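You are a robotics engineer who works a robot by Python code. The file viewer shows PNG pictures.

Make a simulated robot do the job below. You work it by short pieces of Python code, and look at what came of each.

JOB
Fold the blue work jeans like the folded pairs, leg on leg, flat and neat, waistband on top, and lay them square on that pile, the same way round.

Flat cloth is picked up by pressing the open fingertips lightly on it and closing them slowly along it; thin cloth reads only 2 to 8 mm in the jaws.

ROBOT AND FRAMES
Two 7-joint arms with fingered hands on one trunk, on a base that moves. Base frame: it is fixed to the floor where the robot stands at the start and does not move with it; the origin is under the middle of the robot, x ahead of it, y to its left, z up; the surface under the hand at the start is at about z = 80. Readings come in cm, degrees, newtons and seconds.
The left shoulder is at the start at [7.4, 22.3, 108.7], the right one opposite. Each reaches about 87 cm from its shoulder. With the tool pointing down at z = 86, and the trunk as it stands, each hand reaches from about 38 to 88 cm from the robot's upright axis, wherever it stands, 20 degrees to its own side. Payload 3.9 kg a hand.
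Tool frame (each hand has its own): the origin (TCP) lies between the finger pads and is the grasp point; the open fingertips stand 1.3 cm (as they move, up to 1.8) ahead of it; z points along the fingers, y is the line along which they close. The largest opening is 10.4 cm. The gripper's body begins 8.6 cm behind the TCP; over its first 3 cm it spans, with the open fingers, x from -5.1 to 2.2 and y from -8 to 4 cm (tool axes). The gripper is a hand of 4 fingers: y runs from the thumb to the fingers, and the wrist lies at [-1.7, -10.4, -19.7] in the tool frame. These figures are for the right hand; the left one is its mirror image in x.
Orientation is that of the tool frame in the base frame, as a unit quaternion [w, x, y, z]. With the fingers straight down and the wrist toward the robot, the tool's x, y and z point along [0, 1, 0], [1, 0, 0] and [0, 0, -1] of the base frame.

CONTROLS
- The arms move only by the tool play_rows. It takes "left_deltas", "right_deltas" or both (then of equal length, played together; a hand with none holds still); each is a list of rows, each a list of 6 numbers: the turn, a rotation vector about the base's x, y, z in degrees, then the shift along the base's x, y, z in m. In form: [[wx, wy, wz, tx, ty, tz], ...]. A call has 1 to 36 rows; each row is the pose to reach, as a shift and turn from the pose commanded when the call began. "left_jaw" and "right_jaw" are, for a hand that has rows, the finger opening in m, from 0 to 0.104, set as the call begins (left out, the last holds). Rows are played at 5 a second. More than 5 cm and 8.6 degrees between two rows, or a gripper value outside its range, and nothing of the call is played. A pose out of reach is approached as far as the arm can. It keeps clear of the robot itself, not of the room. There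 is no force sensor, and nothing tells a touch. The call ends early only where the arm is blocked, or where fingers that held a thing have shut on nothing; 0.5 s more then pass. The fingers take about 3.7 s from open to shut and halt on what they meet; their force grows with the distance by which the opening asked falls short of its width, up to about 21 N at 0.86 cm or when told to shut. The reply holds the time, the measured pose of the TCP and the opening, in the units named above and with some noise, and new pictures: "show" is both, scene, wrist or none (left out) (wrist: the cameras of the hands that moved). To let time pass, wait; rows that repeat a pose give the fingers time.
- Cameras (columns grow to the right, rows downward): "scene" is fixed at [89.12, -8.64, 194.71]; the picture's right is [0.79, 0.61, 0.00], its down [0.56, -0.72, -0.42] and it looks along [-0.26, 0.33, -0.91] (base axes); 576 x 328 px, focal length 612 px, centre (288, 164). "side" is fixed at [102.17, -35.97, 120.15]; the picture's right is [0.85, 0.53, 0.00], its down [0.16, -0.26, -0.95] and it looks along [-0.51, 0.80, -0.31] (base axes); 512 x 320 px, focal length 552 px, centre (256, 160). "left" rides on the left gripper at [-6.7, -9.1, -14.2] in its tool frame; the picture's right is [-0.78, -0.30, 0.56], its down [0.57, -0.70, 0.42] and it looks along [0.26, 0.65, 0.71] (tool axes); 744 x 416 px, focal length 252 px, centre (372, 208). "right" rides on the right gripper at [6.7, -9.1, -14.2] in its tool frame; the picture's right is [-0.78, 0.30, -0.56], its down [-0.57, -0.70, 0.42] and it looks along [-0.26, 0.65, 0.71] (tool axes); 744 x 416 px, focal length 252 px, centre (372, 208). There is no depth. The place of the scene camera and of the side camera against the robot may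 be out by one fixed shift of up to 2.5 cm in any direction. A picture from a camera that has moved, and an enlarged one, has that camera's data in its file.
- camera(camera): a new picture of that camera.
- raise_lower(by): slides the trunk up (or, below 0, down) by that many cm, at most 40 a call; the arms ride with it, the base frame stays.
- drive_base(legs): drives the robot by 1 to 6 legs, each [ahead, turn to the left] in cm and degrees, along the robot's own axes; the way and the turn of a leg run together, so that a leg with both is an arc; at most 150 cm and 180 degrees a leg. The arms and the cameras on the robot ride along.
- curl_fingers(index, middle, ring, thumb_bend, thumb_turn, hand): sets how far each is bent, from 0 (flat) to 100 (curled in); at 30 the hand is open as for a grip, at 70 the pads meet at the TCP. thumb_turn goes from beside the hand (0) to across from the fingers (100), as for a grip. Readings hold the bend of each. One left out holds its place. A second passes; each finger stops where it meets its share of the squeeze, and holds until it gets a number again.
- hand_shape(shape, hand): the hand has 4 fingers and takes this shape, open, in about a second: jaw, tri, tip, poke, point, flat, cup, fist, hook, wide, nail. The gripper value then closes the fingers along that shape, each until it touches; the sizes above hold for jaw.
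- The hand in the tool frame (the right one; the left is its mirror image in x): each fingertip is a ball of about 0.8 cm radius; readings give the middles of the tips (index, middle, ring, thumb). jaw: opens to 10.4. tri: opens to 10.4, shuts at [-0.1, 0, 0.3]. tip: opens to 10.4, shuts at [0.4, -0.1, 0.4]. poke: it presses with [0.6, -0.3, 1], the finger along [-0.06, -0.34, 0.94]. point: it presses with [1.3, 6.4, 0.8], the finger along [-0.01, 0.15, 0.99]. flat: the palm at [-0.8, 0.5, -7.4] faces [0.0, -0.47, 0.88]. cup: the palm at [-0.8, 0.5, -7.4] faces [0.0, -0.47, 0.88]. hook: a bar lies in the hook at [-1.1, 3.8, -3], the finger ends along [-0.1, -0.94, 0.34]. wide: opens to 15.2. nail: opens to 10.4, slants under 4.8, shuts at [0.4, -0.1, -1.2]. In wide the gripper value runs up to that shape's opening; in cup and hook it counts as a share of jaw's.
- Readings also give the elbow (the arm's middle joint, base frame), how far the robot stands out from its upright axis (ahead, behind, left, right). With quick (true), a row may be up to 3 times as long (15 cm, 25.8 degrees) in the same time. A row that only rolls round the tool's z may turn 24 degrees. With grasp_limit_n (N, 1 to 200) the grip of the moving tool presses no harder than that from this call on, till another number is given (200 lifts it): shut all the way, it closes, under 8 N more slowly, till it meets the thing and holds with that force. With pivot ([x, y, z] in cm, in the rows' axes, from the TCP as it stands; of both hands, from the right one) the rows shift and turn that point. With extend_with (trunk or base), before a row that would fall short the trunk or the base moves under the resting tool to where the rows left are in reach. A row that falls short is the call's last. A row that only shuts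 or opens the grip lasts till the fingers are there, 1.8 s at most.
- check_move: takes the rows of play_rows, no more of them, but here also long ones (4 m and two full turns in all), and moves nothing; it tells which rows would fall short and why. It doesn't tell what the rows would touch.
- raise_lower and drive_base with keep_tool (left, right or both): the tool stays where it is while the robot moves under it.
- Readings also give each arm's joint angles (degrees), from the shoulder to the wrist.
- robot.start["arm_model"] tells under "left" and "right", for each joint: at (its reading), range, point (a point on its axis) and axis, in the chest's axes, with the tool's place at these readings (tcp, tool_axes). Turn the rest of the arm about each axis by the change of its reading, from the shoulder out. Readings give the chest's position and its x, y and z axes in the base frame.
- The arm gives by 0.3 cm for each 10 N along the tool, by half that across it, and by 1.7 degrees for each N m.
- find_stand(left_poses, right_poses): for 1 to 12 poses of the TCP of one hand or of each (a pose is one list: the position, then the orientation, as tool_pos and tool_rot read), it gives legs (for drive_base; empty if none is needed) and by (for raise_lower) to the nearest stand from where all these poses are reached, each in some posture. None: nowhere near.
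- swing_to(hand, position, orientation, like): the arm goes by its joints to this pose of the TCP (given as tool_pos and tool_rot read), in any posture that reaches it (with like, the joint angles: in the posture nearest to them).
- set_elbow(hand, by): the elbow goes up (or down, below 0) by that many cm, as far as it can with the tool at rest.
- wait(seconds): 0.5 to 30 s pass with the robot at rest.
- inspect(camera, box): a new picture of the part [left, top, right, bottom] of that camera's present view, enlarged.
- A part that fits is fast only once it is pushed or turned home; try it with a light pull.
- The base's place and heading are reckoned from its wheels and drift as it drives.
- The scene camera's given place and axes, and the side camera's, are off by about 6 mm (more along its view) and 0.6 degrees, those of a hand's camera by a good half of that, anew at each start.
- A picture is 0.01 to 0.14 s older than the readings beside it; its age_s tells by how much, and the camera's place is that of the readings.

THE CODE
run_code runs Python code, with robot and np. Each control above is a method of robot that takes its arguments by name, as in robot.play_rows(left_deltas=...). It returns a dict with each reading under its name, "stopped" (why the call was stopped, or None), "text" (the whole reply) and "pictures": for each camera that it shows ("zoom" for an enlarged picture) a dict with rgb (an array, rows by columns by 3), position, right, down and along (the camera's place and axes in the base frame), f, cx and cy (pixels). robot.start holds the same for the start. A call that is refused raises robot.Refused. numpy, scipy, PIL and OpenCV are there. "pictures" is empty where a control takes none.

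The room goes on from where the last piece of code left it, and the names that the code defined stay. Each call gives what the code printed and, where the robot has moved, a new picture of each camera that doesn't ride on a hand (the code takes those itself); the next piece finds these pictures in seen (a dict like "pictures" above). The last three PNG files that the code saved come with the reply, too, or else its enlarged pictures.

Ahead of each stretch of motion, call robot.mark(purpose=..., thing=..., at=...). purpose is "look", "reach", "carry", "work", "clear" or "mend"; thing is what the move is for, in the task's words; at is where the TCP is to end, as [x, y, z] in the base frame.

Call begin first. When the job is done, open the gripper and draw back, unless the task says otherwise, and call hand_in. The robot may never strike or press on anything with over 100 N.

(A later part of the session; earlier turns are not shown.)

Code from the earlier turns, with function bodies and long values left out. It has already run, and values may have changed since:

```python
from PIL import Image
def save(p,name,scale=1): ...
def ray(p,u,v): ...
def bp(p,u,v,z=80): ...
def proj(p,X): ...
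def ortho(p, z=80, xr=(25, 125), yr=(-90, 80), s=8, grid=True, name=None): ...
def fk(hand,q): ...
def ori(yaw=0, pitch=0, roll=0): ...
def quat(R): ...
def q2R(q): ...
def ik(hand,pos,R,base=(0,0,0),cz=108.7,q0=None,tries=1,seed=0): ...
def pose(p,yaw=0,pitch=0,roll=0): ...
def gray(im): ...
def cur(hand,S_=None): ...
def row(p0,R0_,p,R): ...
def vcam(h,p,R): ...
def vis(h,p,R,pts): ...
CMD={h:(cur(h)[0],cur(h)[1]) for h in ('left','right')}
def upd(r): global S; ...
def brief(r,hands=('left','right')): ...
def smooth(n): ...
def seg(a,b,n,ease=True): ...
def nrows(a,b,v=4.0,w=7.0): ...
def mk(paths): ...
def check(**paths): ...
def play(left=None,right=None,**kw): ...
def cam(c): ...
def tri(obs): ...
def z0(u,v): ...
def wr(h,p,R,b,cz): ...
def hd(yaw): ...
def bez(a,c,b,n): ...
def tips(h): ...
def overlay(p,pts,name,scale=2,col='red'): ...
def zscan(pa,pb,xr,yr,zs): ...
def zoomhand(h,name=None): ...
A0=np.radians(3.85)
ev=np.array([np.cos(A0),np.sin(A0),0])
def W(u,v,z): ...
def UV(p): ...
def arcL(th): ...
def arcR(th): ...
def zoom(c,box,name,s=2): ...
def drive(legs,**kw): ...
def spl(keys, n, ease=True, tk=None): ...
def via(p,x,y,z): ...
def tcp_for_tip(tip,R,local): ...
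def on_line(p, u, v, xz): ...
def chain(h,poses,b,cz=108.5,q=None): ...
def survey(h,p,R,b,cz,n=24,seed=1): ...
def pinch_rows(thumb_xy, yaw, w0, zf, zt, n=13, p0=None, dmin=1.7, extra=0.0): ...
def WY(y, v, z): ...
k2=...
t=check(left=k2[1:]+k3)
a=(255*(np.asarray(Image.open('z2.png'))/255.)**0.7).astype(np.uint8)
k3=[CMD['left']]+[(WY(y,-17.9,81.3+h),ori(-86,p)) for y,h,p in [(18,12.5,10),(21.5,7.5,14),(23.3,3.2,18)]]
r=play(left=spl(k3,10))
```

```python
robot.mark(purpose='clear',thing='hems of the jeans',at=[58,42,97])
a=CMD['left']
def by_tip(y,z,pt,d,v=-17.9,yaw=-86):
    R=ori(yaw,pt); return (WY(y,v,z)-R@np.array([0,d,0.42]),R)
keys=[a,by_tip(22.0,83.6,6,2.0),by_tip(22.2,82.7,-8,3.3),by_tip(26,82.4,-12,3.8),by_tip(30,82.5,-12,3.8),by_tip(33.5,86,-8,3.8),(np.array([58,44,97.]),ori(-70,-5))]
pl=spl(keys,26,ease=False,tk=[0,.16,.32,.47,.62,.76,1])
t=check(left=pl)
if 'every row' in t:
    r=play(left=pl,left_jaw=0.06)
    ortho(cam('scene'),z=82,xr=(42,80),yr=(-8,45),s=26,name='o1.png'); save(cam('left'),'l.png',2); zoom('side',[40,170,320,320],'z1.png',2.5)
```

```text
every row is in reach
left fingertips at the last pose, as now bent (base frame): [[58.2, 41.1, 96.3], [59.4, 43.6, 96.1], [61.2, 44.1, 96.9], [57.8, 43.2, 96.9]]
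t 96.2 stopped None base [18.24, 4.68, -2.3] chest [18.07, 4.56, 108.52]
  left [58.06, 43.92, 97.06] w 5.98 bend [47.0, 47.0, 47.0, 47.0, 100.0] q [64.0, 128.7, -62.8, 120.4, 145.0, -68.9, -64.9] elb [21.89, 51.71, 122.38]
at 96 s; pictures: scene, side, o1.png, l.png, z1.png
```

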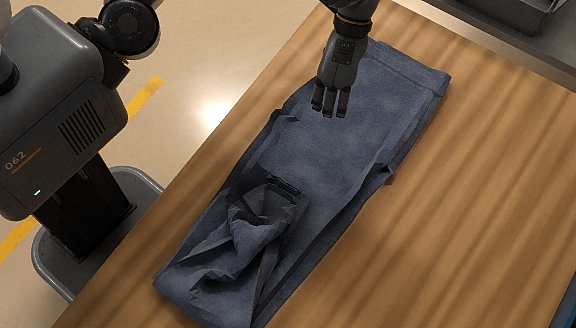

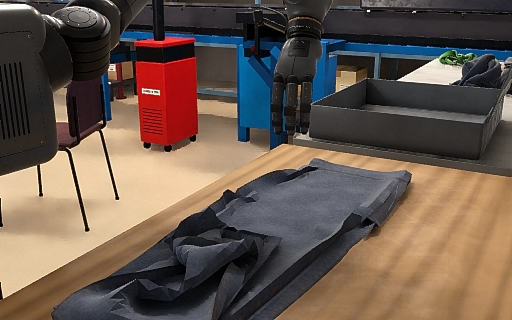

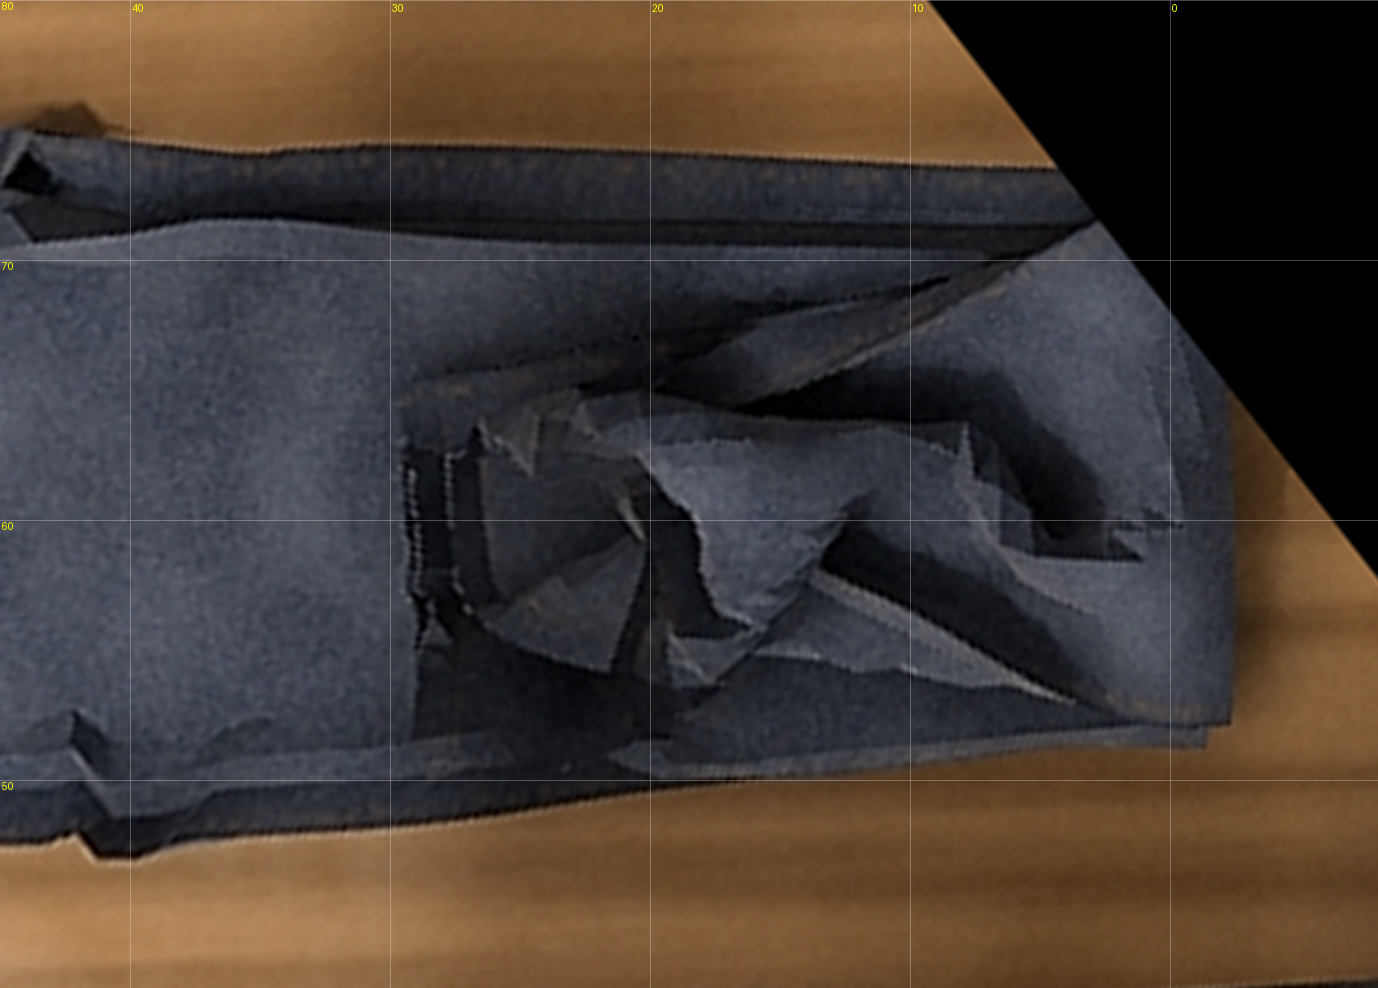

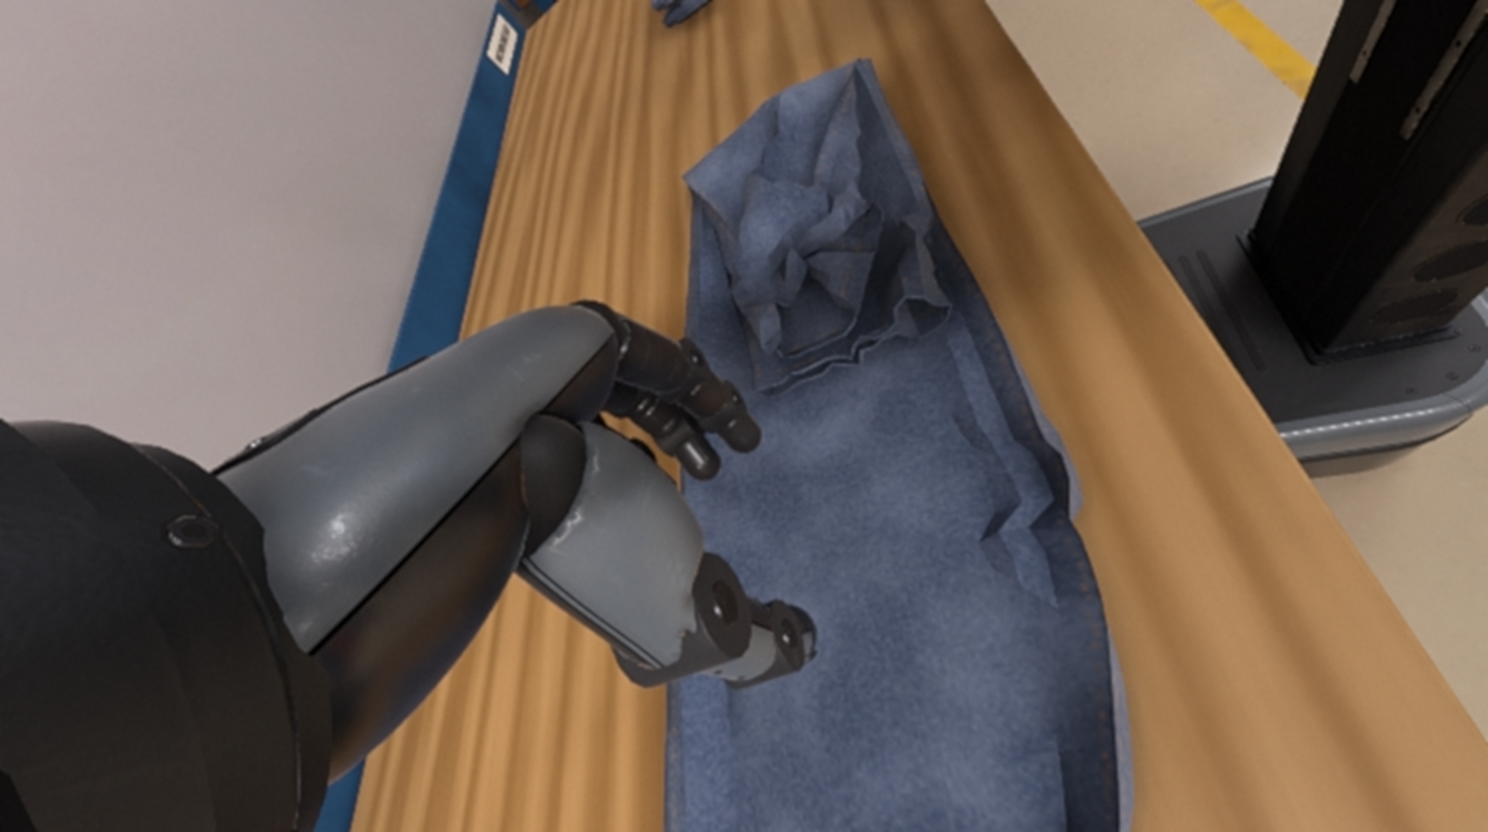

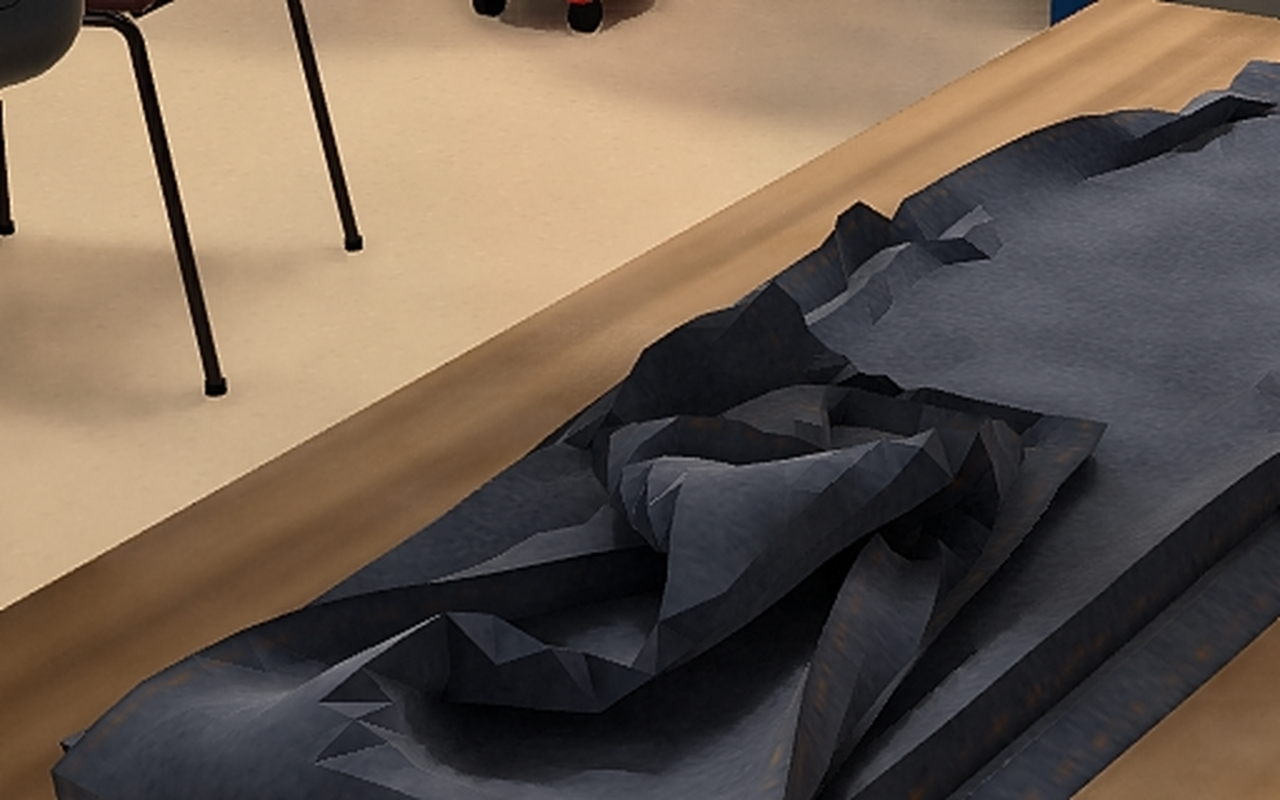

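```python
def gz(c,box,name,s=2,g=0.65):
    z=robot.inspect(camera=c,box=box)['pictures']['zoom']
    a=(255*(np.asarray(z['rgb'])/255.)**g).astype(np.uint8); im=Image.fromarray(a); im.resize((int(im.width*s),int(im.height*s)),Image.LANCZOS).save(name); return z
ZL=gz('left',[335,60,485,205],'z1.png',2); ZC=gz('scene',[150,170,320,328],'z2.png',2.5); ZS=gz('side',[110,195,300,315],'z3.png',2.5)
```

```text
at 96 s; pictures: z1.png, z2.png, z3.png
```

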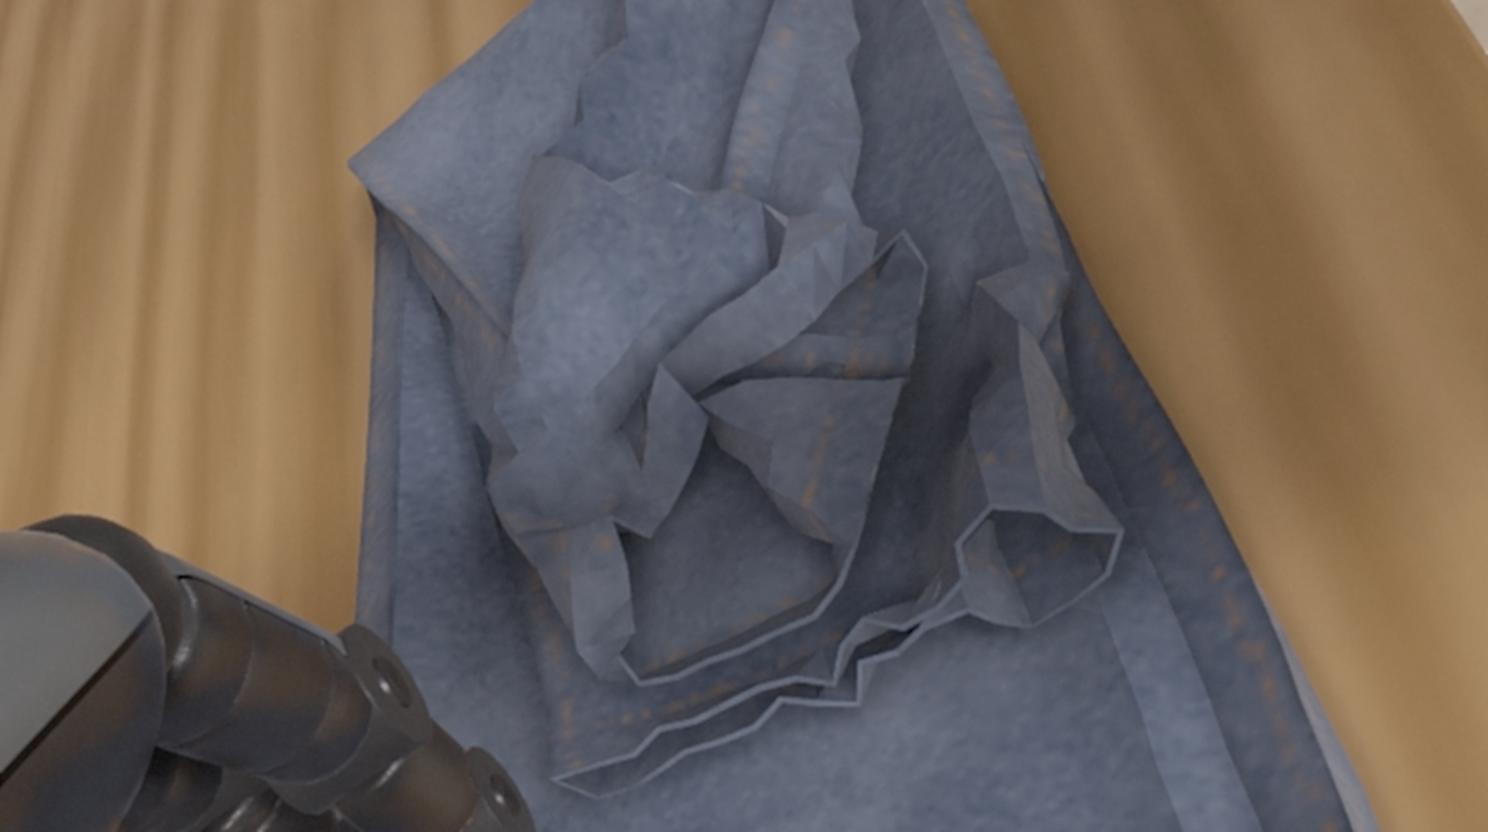

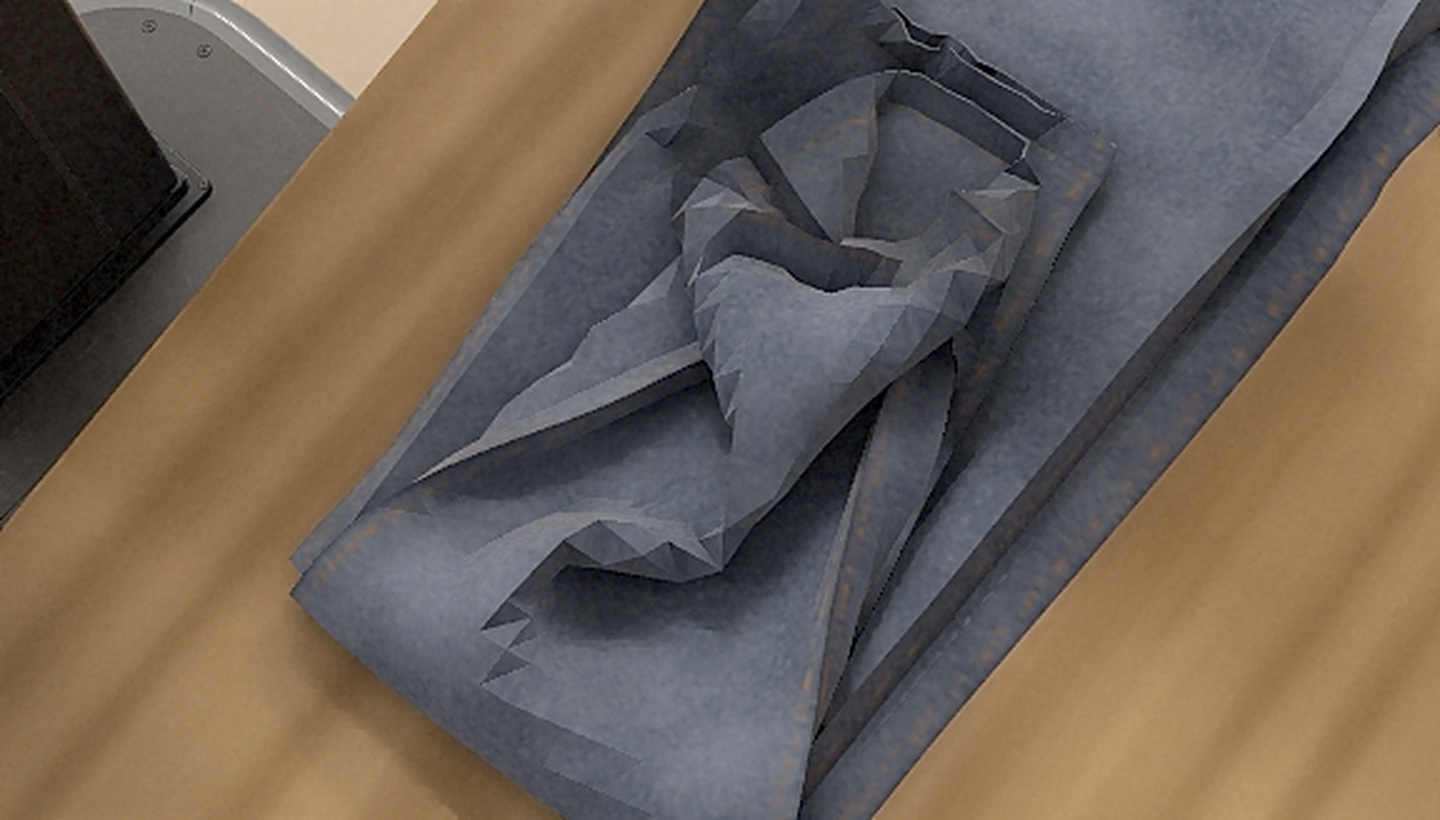

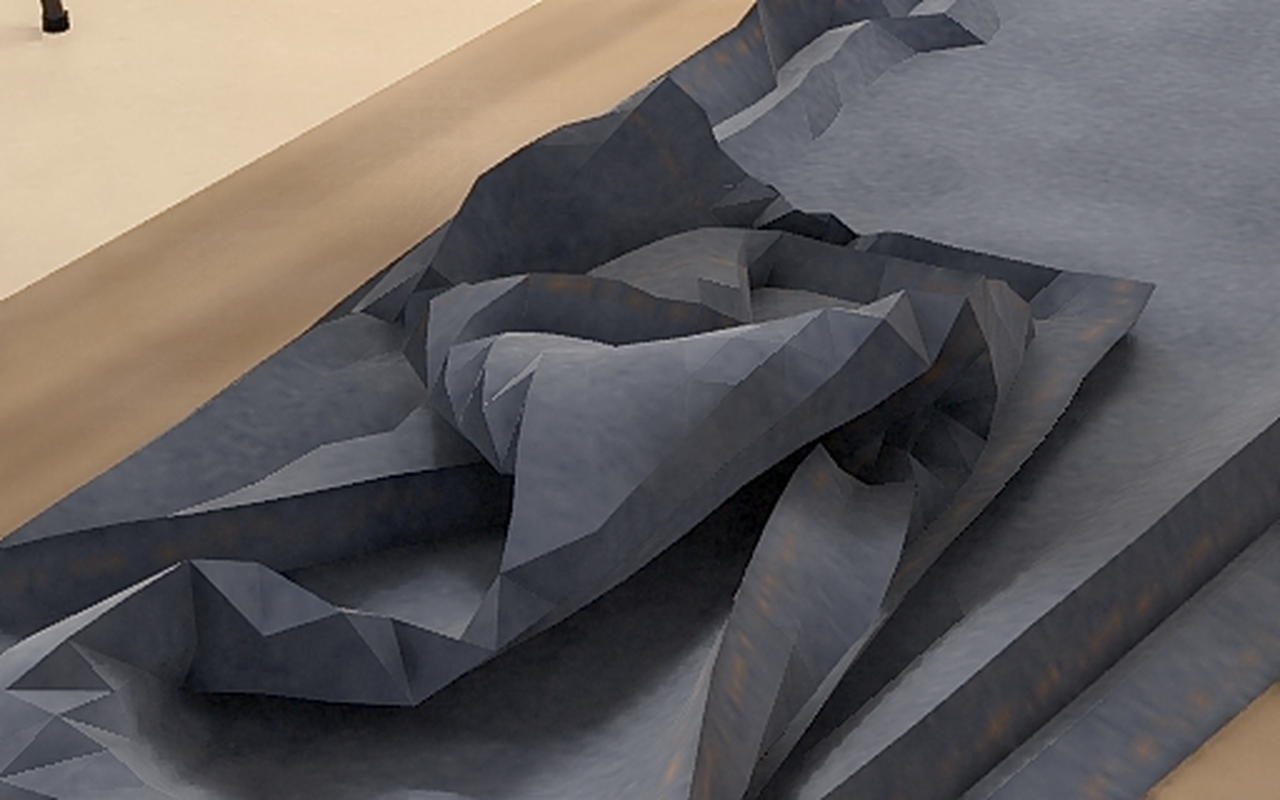

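```python
def L_(u,v): return (ZL,u/2,v/2)
def C_(u,v): return (ZC,u/2.5,v/2.5)
def S_(u,v): return (ZS,u/2.5,v/2.5)
for n,o in dict(A=[L_(905,378),C_(762,135)],B=[L_(905,232),C_(675,215)],Cfar=[L_(640,682),C_(1025,148)],D=[L_(553,778),C_(1115,148)],D2=[C_(1115,148),S_(1155,285)],D3=[L_(553,778),S_(1155,285)],
   E=[C_(830,292),S_(615,345)],F=[L_(700,400),C_(842,243)],G=[L_(838,545),C_(880,105)],H=[L_(615,520),C_(962,190)],knee=[C_(292,594),S_(0,0)][:1]*1+[L_(865,-1)][:0]+[],
   tubetop=[L_(1045,512),S_(668,77)]).items():
    if len(o)>1: print(n,tri(o))
```

```text
A (array([54.26, 21.59, 82.46]), array([0.08, 0.08]))
B (array([53.55, 17.  , 82.58]), array([0.31, 0.31]))
Cfar (array([62.6 , 27.43, 82.33]), array([0.09, 0.09]))
D (array([65.36, 29.49, 82.53]), array([0.12, 0.12]))
D2 (array([65.63, 28.96, 83.95]), array([0.07, 0.07]))
D3 (array([65.04, 30.09, 83.32]), array([0.03, 0.03]))
E (array([60.77, 17.01, 86.25]), array([0.68, 0.68]))
F (array([59.6 , 19.88, 83.18]), array([0.08, 0.08]))
G (array([56.91, 25.45, 81.98]), array([0.06, 0.06]))
H (array([62.06, 23.86, 84.44]), array([0.17, 0.17]))
tubetop (array([51.62, 29.59, 85.63]), array([0.12, 0.12]))
at 96 s; pictures: none, as the robot has not moved
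```

```python
RA=ori(-80,6)
def at_tip(p,R,d=0.0): return (np.array(p,float)-R@np.array([0.5,d,0.38]),R)
A_=np.array([55.2,21.3,82.25]); A1=np.array([51.6,28.0,82.3])
pl1=spl([CMD['left'],at_tip(A_+[0.5,4,9],RA),at_tip(A_+[0,0,3],RA),at_tip(A_,RA)],16,tk=[0,.55,.8,1])
pl2=seg(pl1[-1],at_tip(A1,RA),10)
check(left=pl1+pl2)
```

```text
left hand would fall short: row 14 (row 14: joint 4 at its end (1 is at the shoulder); short by 0.6 cm and 0.0 degrees; another posture of the arm reaches the last pose; with extend_with the robot looks for a place from which the rows are in reach)
left fingertips at the last pose, as now bent (base frame): [[50.8, 24.1, 82.6], [52.9, 24.4, 82.7], [55.1, 24.9, 82.9], [50.5, 31.7, 82.0]]
at 96 s; pictures: scene, side
```

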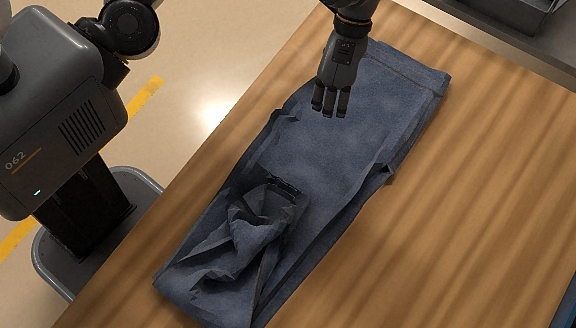

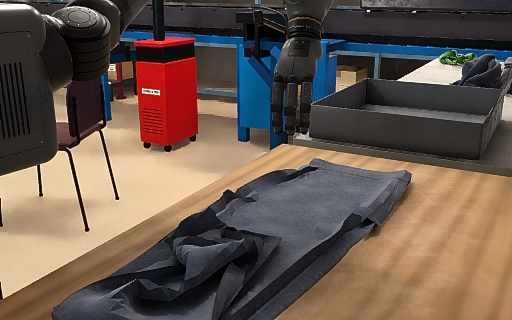

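```python
robot.mark(purpose='mend',thing='near hem corner of the outer leg',at=pl2[-1][0].tolist())
kL=CMD['left'];kR=CMD['right']
r=upd(robot.raise_lower(by=10,keep_tool='both')); brief(r)
for h in CMD: CMD[h]=cur(h)
pl1=spl([CMD['left'],at_tip(A_+[0.5,4,9],RA),at_tip(A_+[0,0,3],RA),at_tip(A_,RA)],16,tk=[0,.55,.8,1])
t=check(left=pl1+pl2)
if 'every row' in t:
    r=play(left=pl1,left_jaw=0.008); print(np.round(tips('left'),2))
    gz('side',[110,175,300,315],'z0.png',2)
    r=play(left=pl2); print(np.round(tips('left'),2))
    gz('side',[90,175,300,315],'z1.png',2.5); gz('scene',[150,170,320,328],'z2.png',2.5)
```

```text
t 98.2 stopped None base [18.24, 4.68, -2.3] chest [18.04, 4.58, 118.29]
  left [58.08, 43.99, 96.94] w 5.98 bend [47.0, 47.0, 47.0, 47.0, 100.0] q [58.4, 123.7, -72.2, 122.6, 139.9, -55.4, -70.7] elb [24.29, 52.6, 131.21]
  right [51.99, -55.02, 103.9] w 6.05 bend [47.0, 47.0, 47.0, 47.0, 99.0] q [-28.0, 51.4, 61.5, 100.3, -104.4, 82.4, -171.2] elb [13.2, -41.21, 104.4]
every row is in reach
left fingertips at the last pose, as now bent (base frame): [[50.7, 24.1, 82.7], [52.8, 24.4, 82.7], [55.0, 24.9, 83.0], [50.4, 31.7, 82.0]]
t 101.9 stopped None base [18.24, 4.68, -2.3] chest [18.04, 4.57, 118.29]
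  left [54.69, 21.26, 82.7] w 0.7 bend [67.0, 67.0, 67.0, 67.0, 100.0] q [44.4, 96.5, -77.9, 139.6, 102.2, -22.2, -45.5] elb [34.5, 54.38, 121.89]
[[54.07 19.9  82.45]
 [55.99 20.2  82.37]
 [57.91 20.58 82.84]
 [54.42 22.38 82.32]]
t 104.3 stopped None base [18.24, 4.68, -2.3] chest [18.05, 4.57, 118.29]
  left [51.11, 27.93, 82.77] w 0.73 bend [67.0, 67.0, 67.0, 67.0, 100.0] q [39.8, 108.6, -75.1, 138.6, 131.9, -25.5, -77.6] elb [30.19, 54.4, 126.2]
[[50.49 26.57 82.52]
 [52.41 26.87 82.44]
 [54.28 27.27 82.72]
 [50.92 29.17 82.41]]
at 104 s; pictures: scene, side, z0.png, z1.png, z2.png
```

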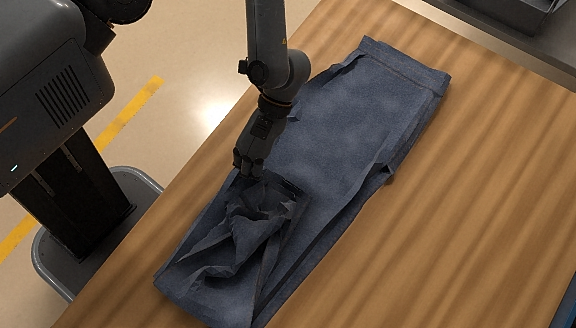

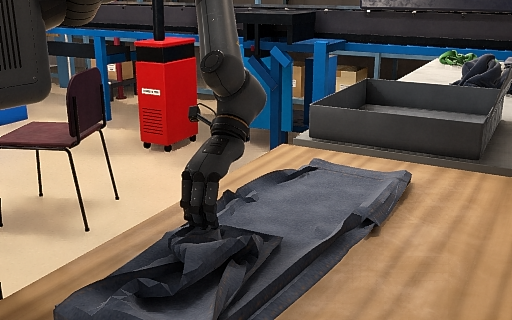

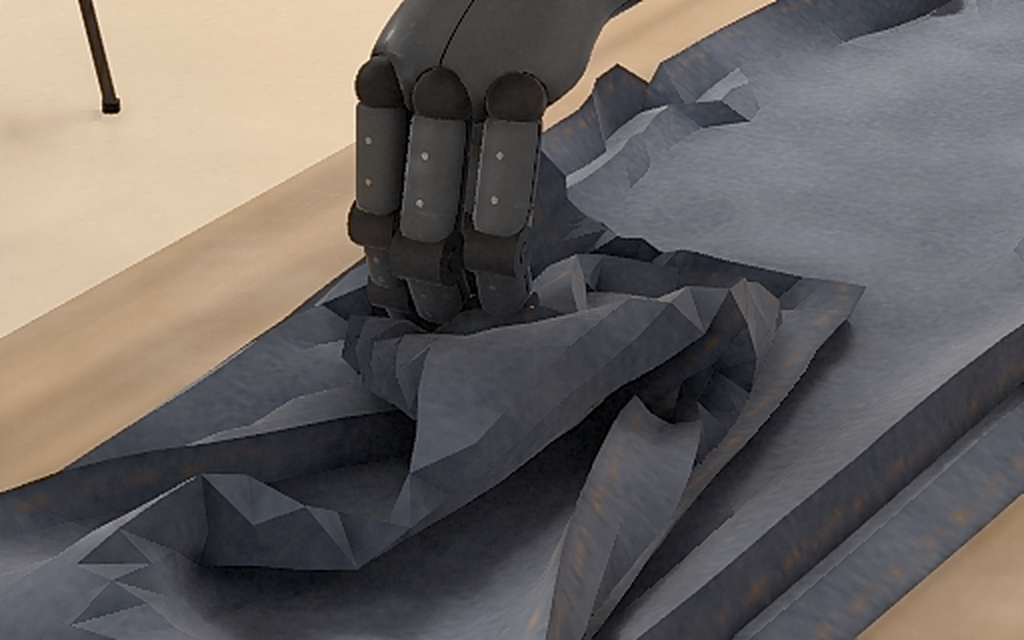

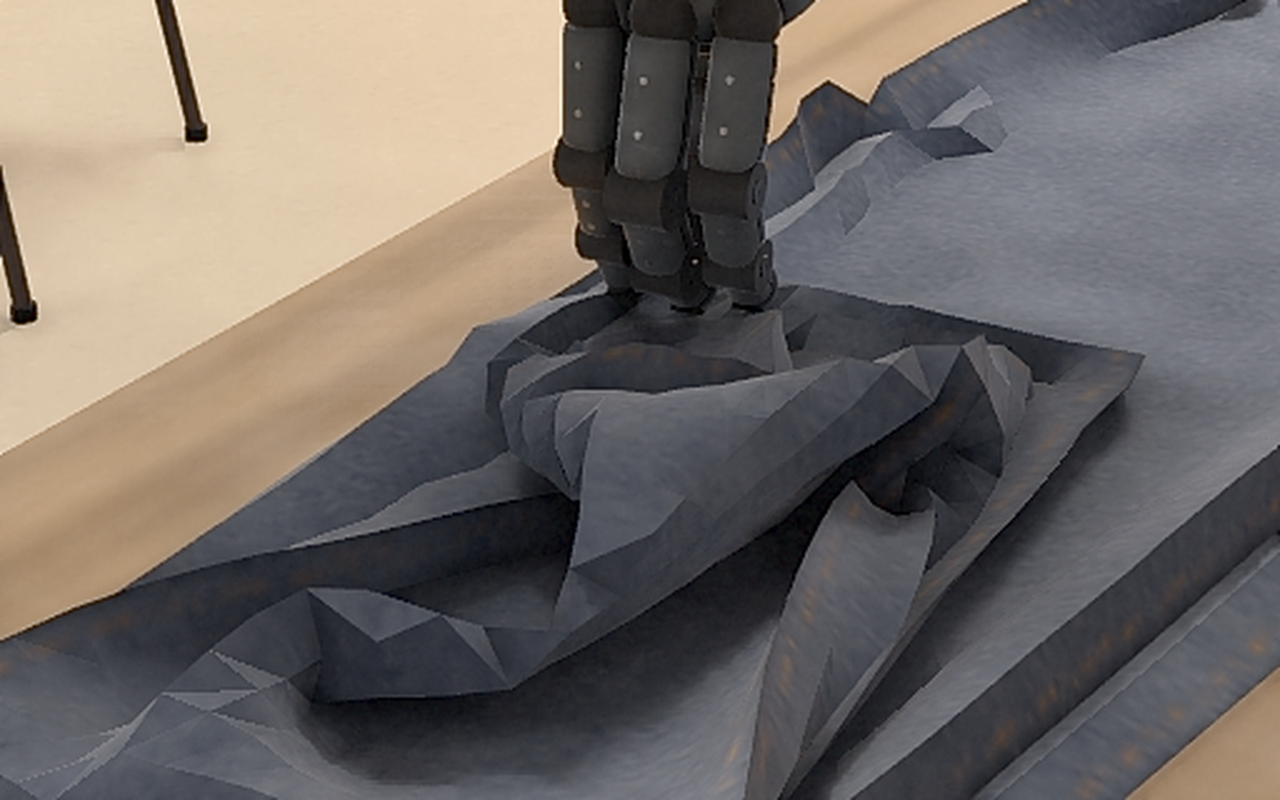

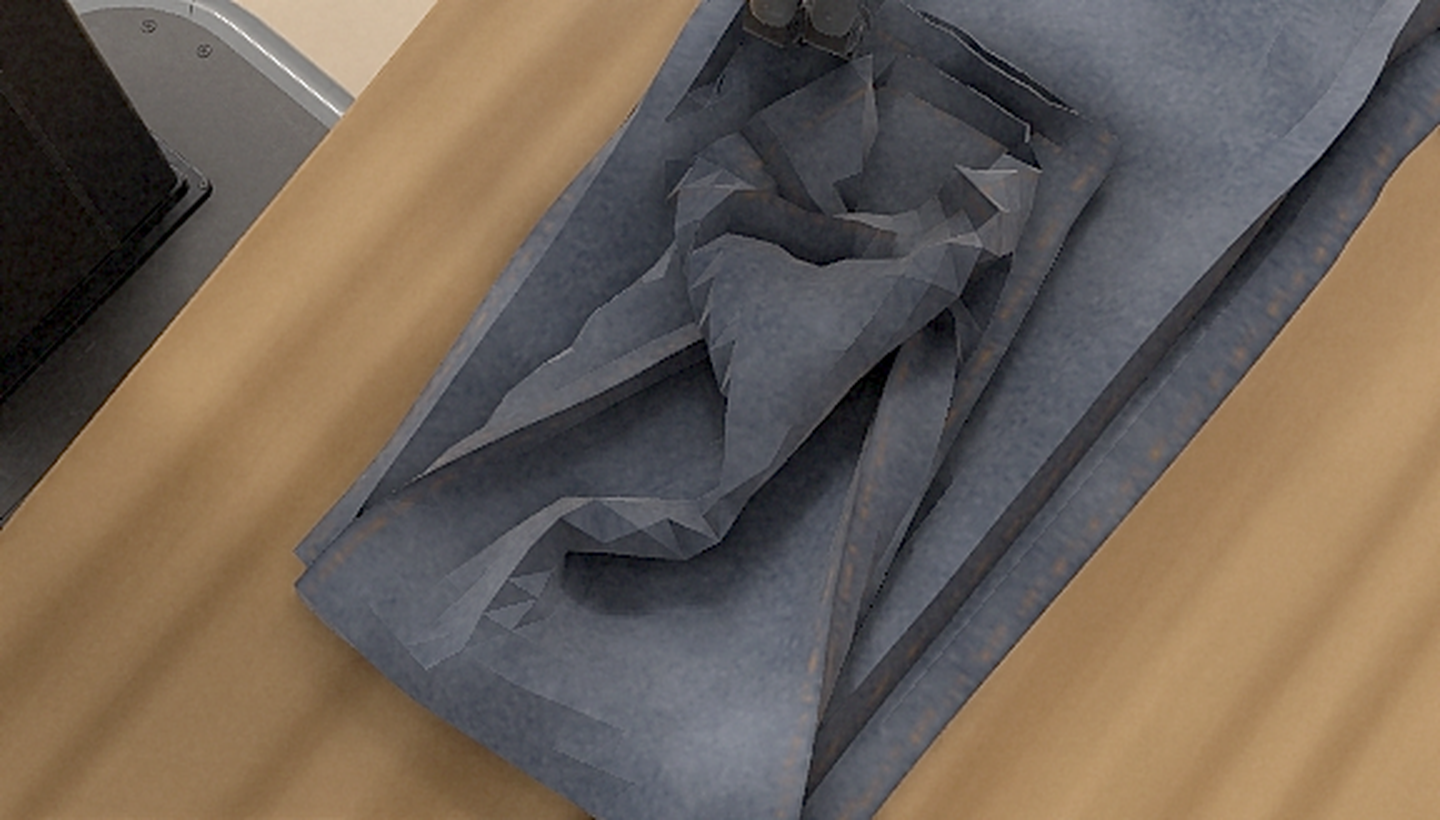

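```python
robot.mark(purpose='mend',thing='sagged hem of the outer leg',at=[58.3,20.5,84])
a=CMD['left']
pl=spl([a,(a[0]+[0.2,0,3.5],a[1]),(np.array([55,26,89.5]),ori(-84,2)),(np.array([58.2,23,90.]),ori(-86,0))],10,tk=[0,.3,.65,1])
r=play(left=pl,left_jaw=0.04)
ZL=gz('left',[330,130,520,330],'z1.png',2); ZC=gz('scene',[150,170,320,328],'z2.png',2.5); ZS=gz('side',[110,195,300,315],'z3.png',2.5)
```

```text
t 106.7 stopped None base [18.24, 4.68, -2.3] chest [18.05, 4.57, 118.6]
  left [58.23, 22.99, 90.05] w 3.88 bend [55.0, 54.0, 54.0, 55.0, 100.0] q [52.4, 99.0, -67.9, 137.4, 114.0, -40.2, -47.7] elb [34.59, 53.99, 124.6]
at 107 s; pictures: scene, side, z1.png, z2.png, z3.png
```

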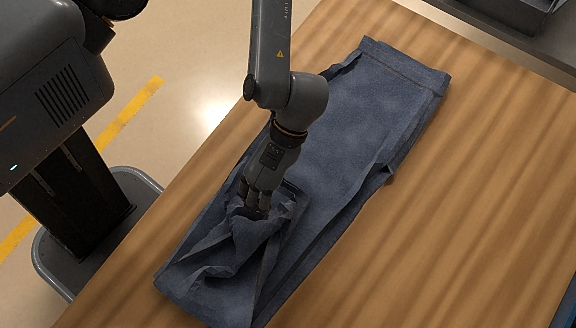

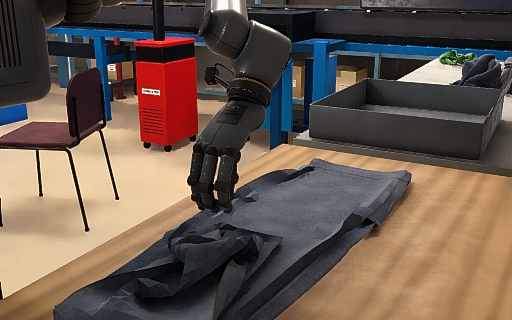

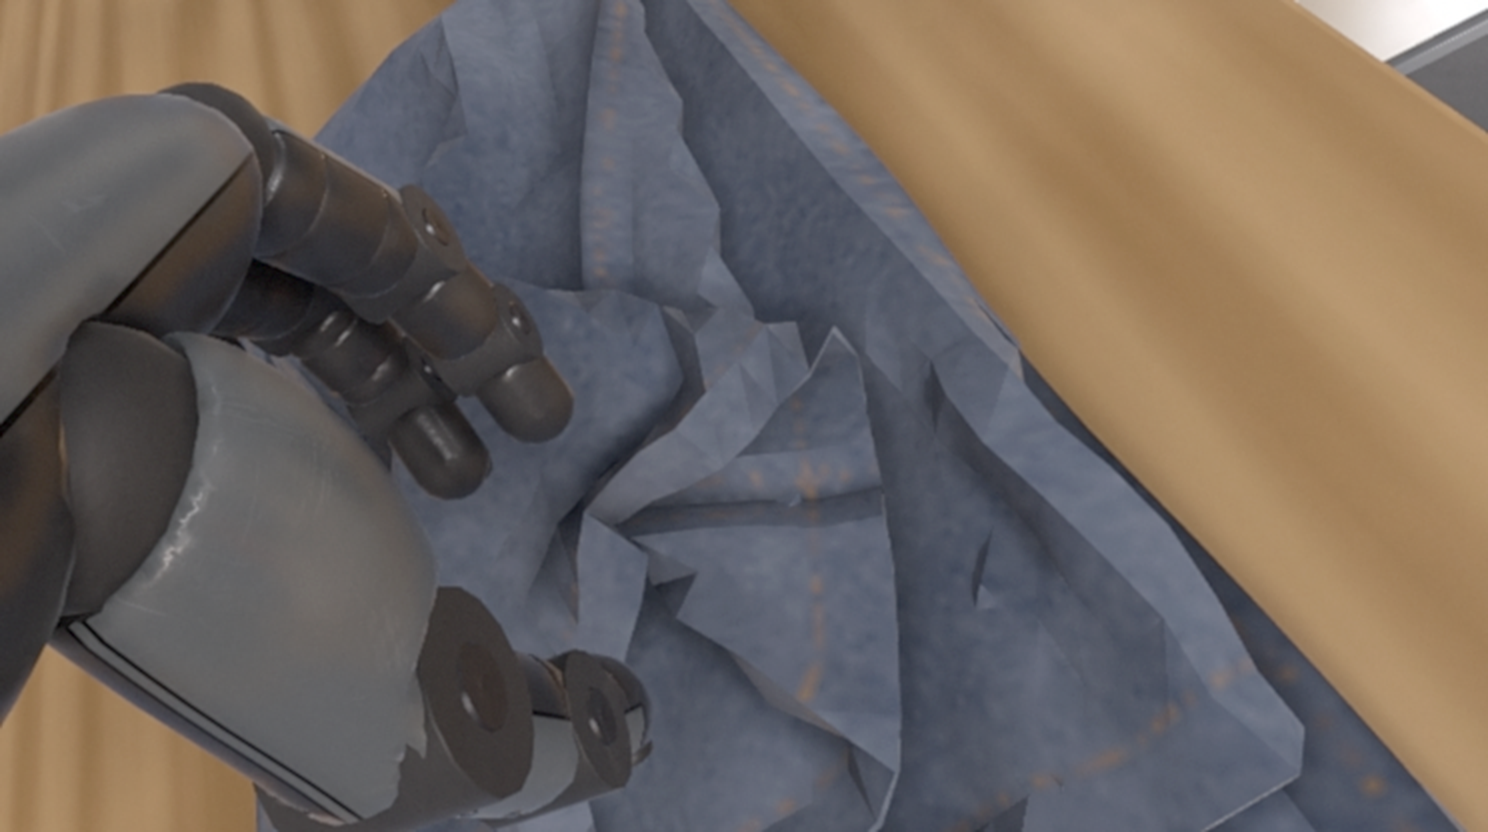

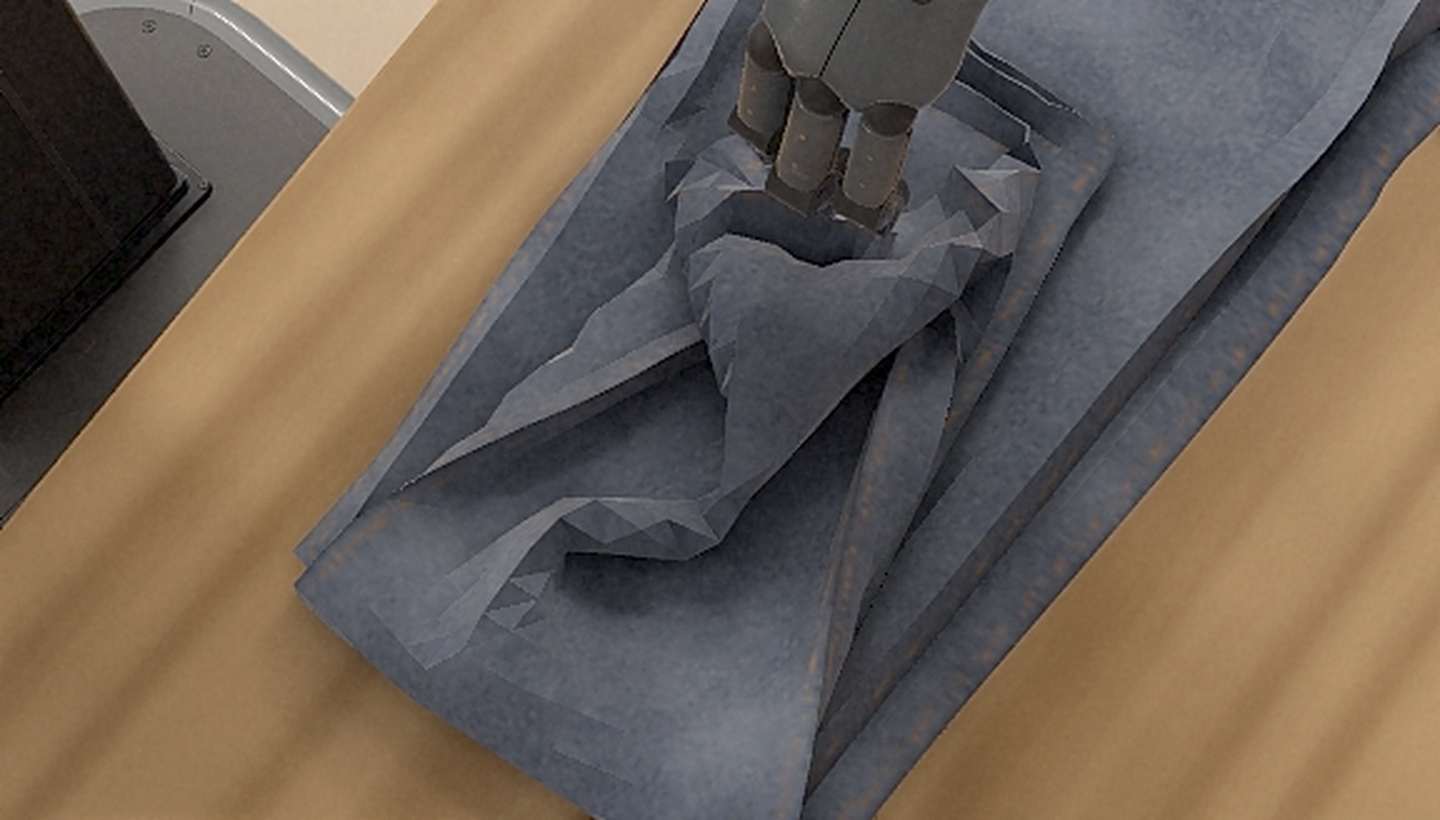

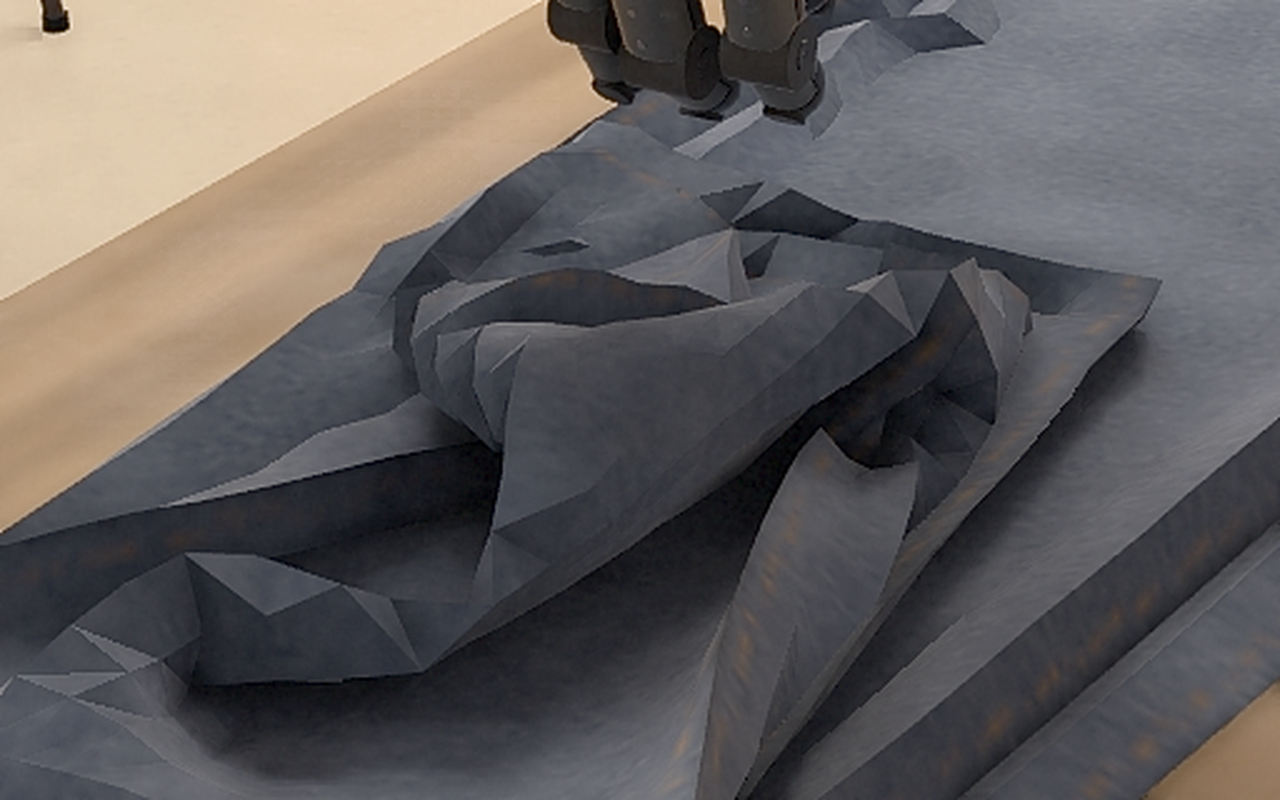

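```python
print(tri([L_(590,515),C_(880,235)]),tri([C_(775,192),S_(570,270)]),tri([L_(690,405),S_(570,270)]),tri([C_(825,265),S_(590,328)]))
g=np.array([57.9,20.6,83.45]); Rg=ori(-86,0)
r=play(left=spl([CMD['left'],(g+[0,0.3,2.5],Rg),(g,Rg)],7)); print(np.round(tips('left'),2))
gz('side',[110,175,300,315],'z0.png',2)
r=play(left=[(g+[0,0.4*min(1,(k+1)/6),0],Rg) for k in range(9)],left_jaw=0); print(np.round(tips('left'),2),r['left_fingertips'])
zoomhand('left'); gz('side',[110,175,300,315],'z1.png',2)
```

```text
(array([60.23, 20.34, 84.04]), array([0.74, 0.74])) (array([57.2 , 19.13, 86.14]), array([0.1, 0.1])) (array([56.17, 19.83, 85.63]), array([0.25, 0.25])) (array([59.82, 17.64, 86.11]), array([0.83, 0.83]))
t 108.3 stopped None base [18.24, 4.68, -2.3] chest [18.04, 4.57, 118.6]
  left [57.87, 20.55, 83.48] w 3.88 bend [55.0, 54.0, 54.0, 55.0, 100.0] q [47.0, 89.1, -73.6, 134.4, 97.2, -34.3, -40.3] elb [37.51, 53.59, 120.01]
[[57.17 17.7  83.08]
 [59.2  17.85 83.06]
 [61.3  18.03 83.35]
 [57.59 23.48 83.11]]
t 112.1 stopped None base [18.24, 4.68, -2.3] chest [18.04, 4.55, 118.6]
  left [57.85, 20.94, 83.5] w 0.0 bend [71.0, 70.0, 72.0, 70.0, 100.0] q [46.9, 89.7, -73.4, 134.4, 98.2, -34.3, -41.4] elb [37.3, 53.71, 120.2]
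[[57.15 20.83 83.08]
 [58.93 20.31 83.01]
 [60.79 21.03 83.5 ]
 [57.98 21.5  83.1 ]] [[-0.71, 0.06, 0.42], [1.03, 0.71, 0.49], [2.94, 0.13, 0.0], [0.17, -0.55, 0.4]]
at 112 s; pictures: scene, side, z0.png, l.png, z1.png
```

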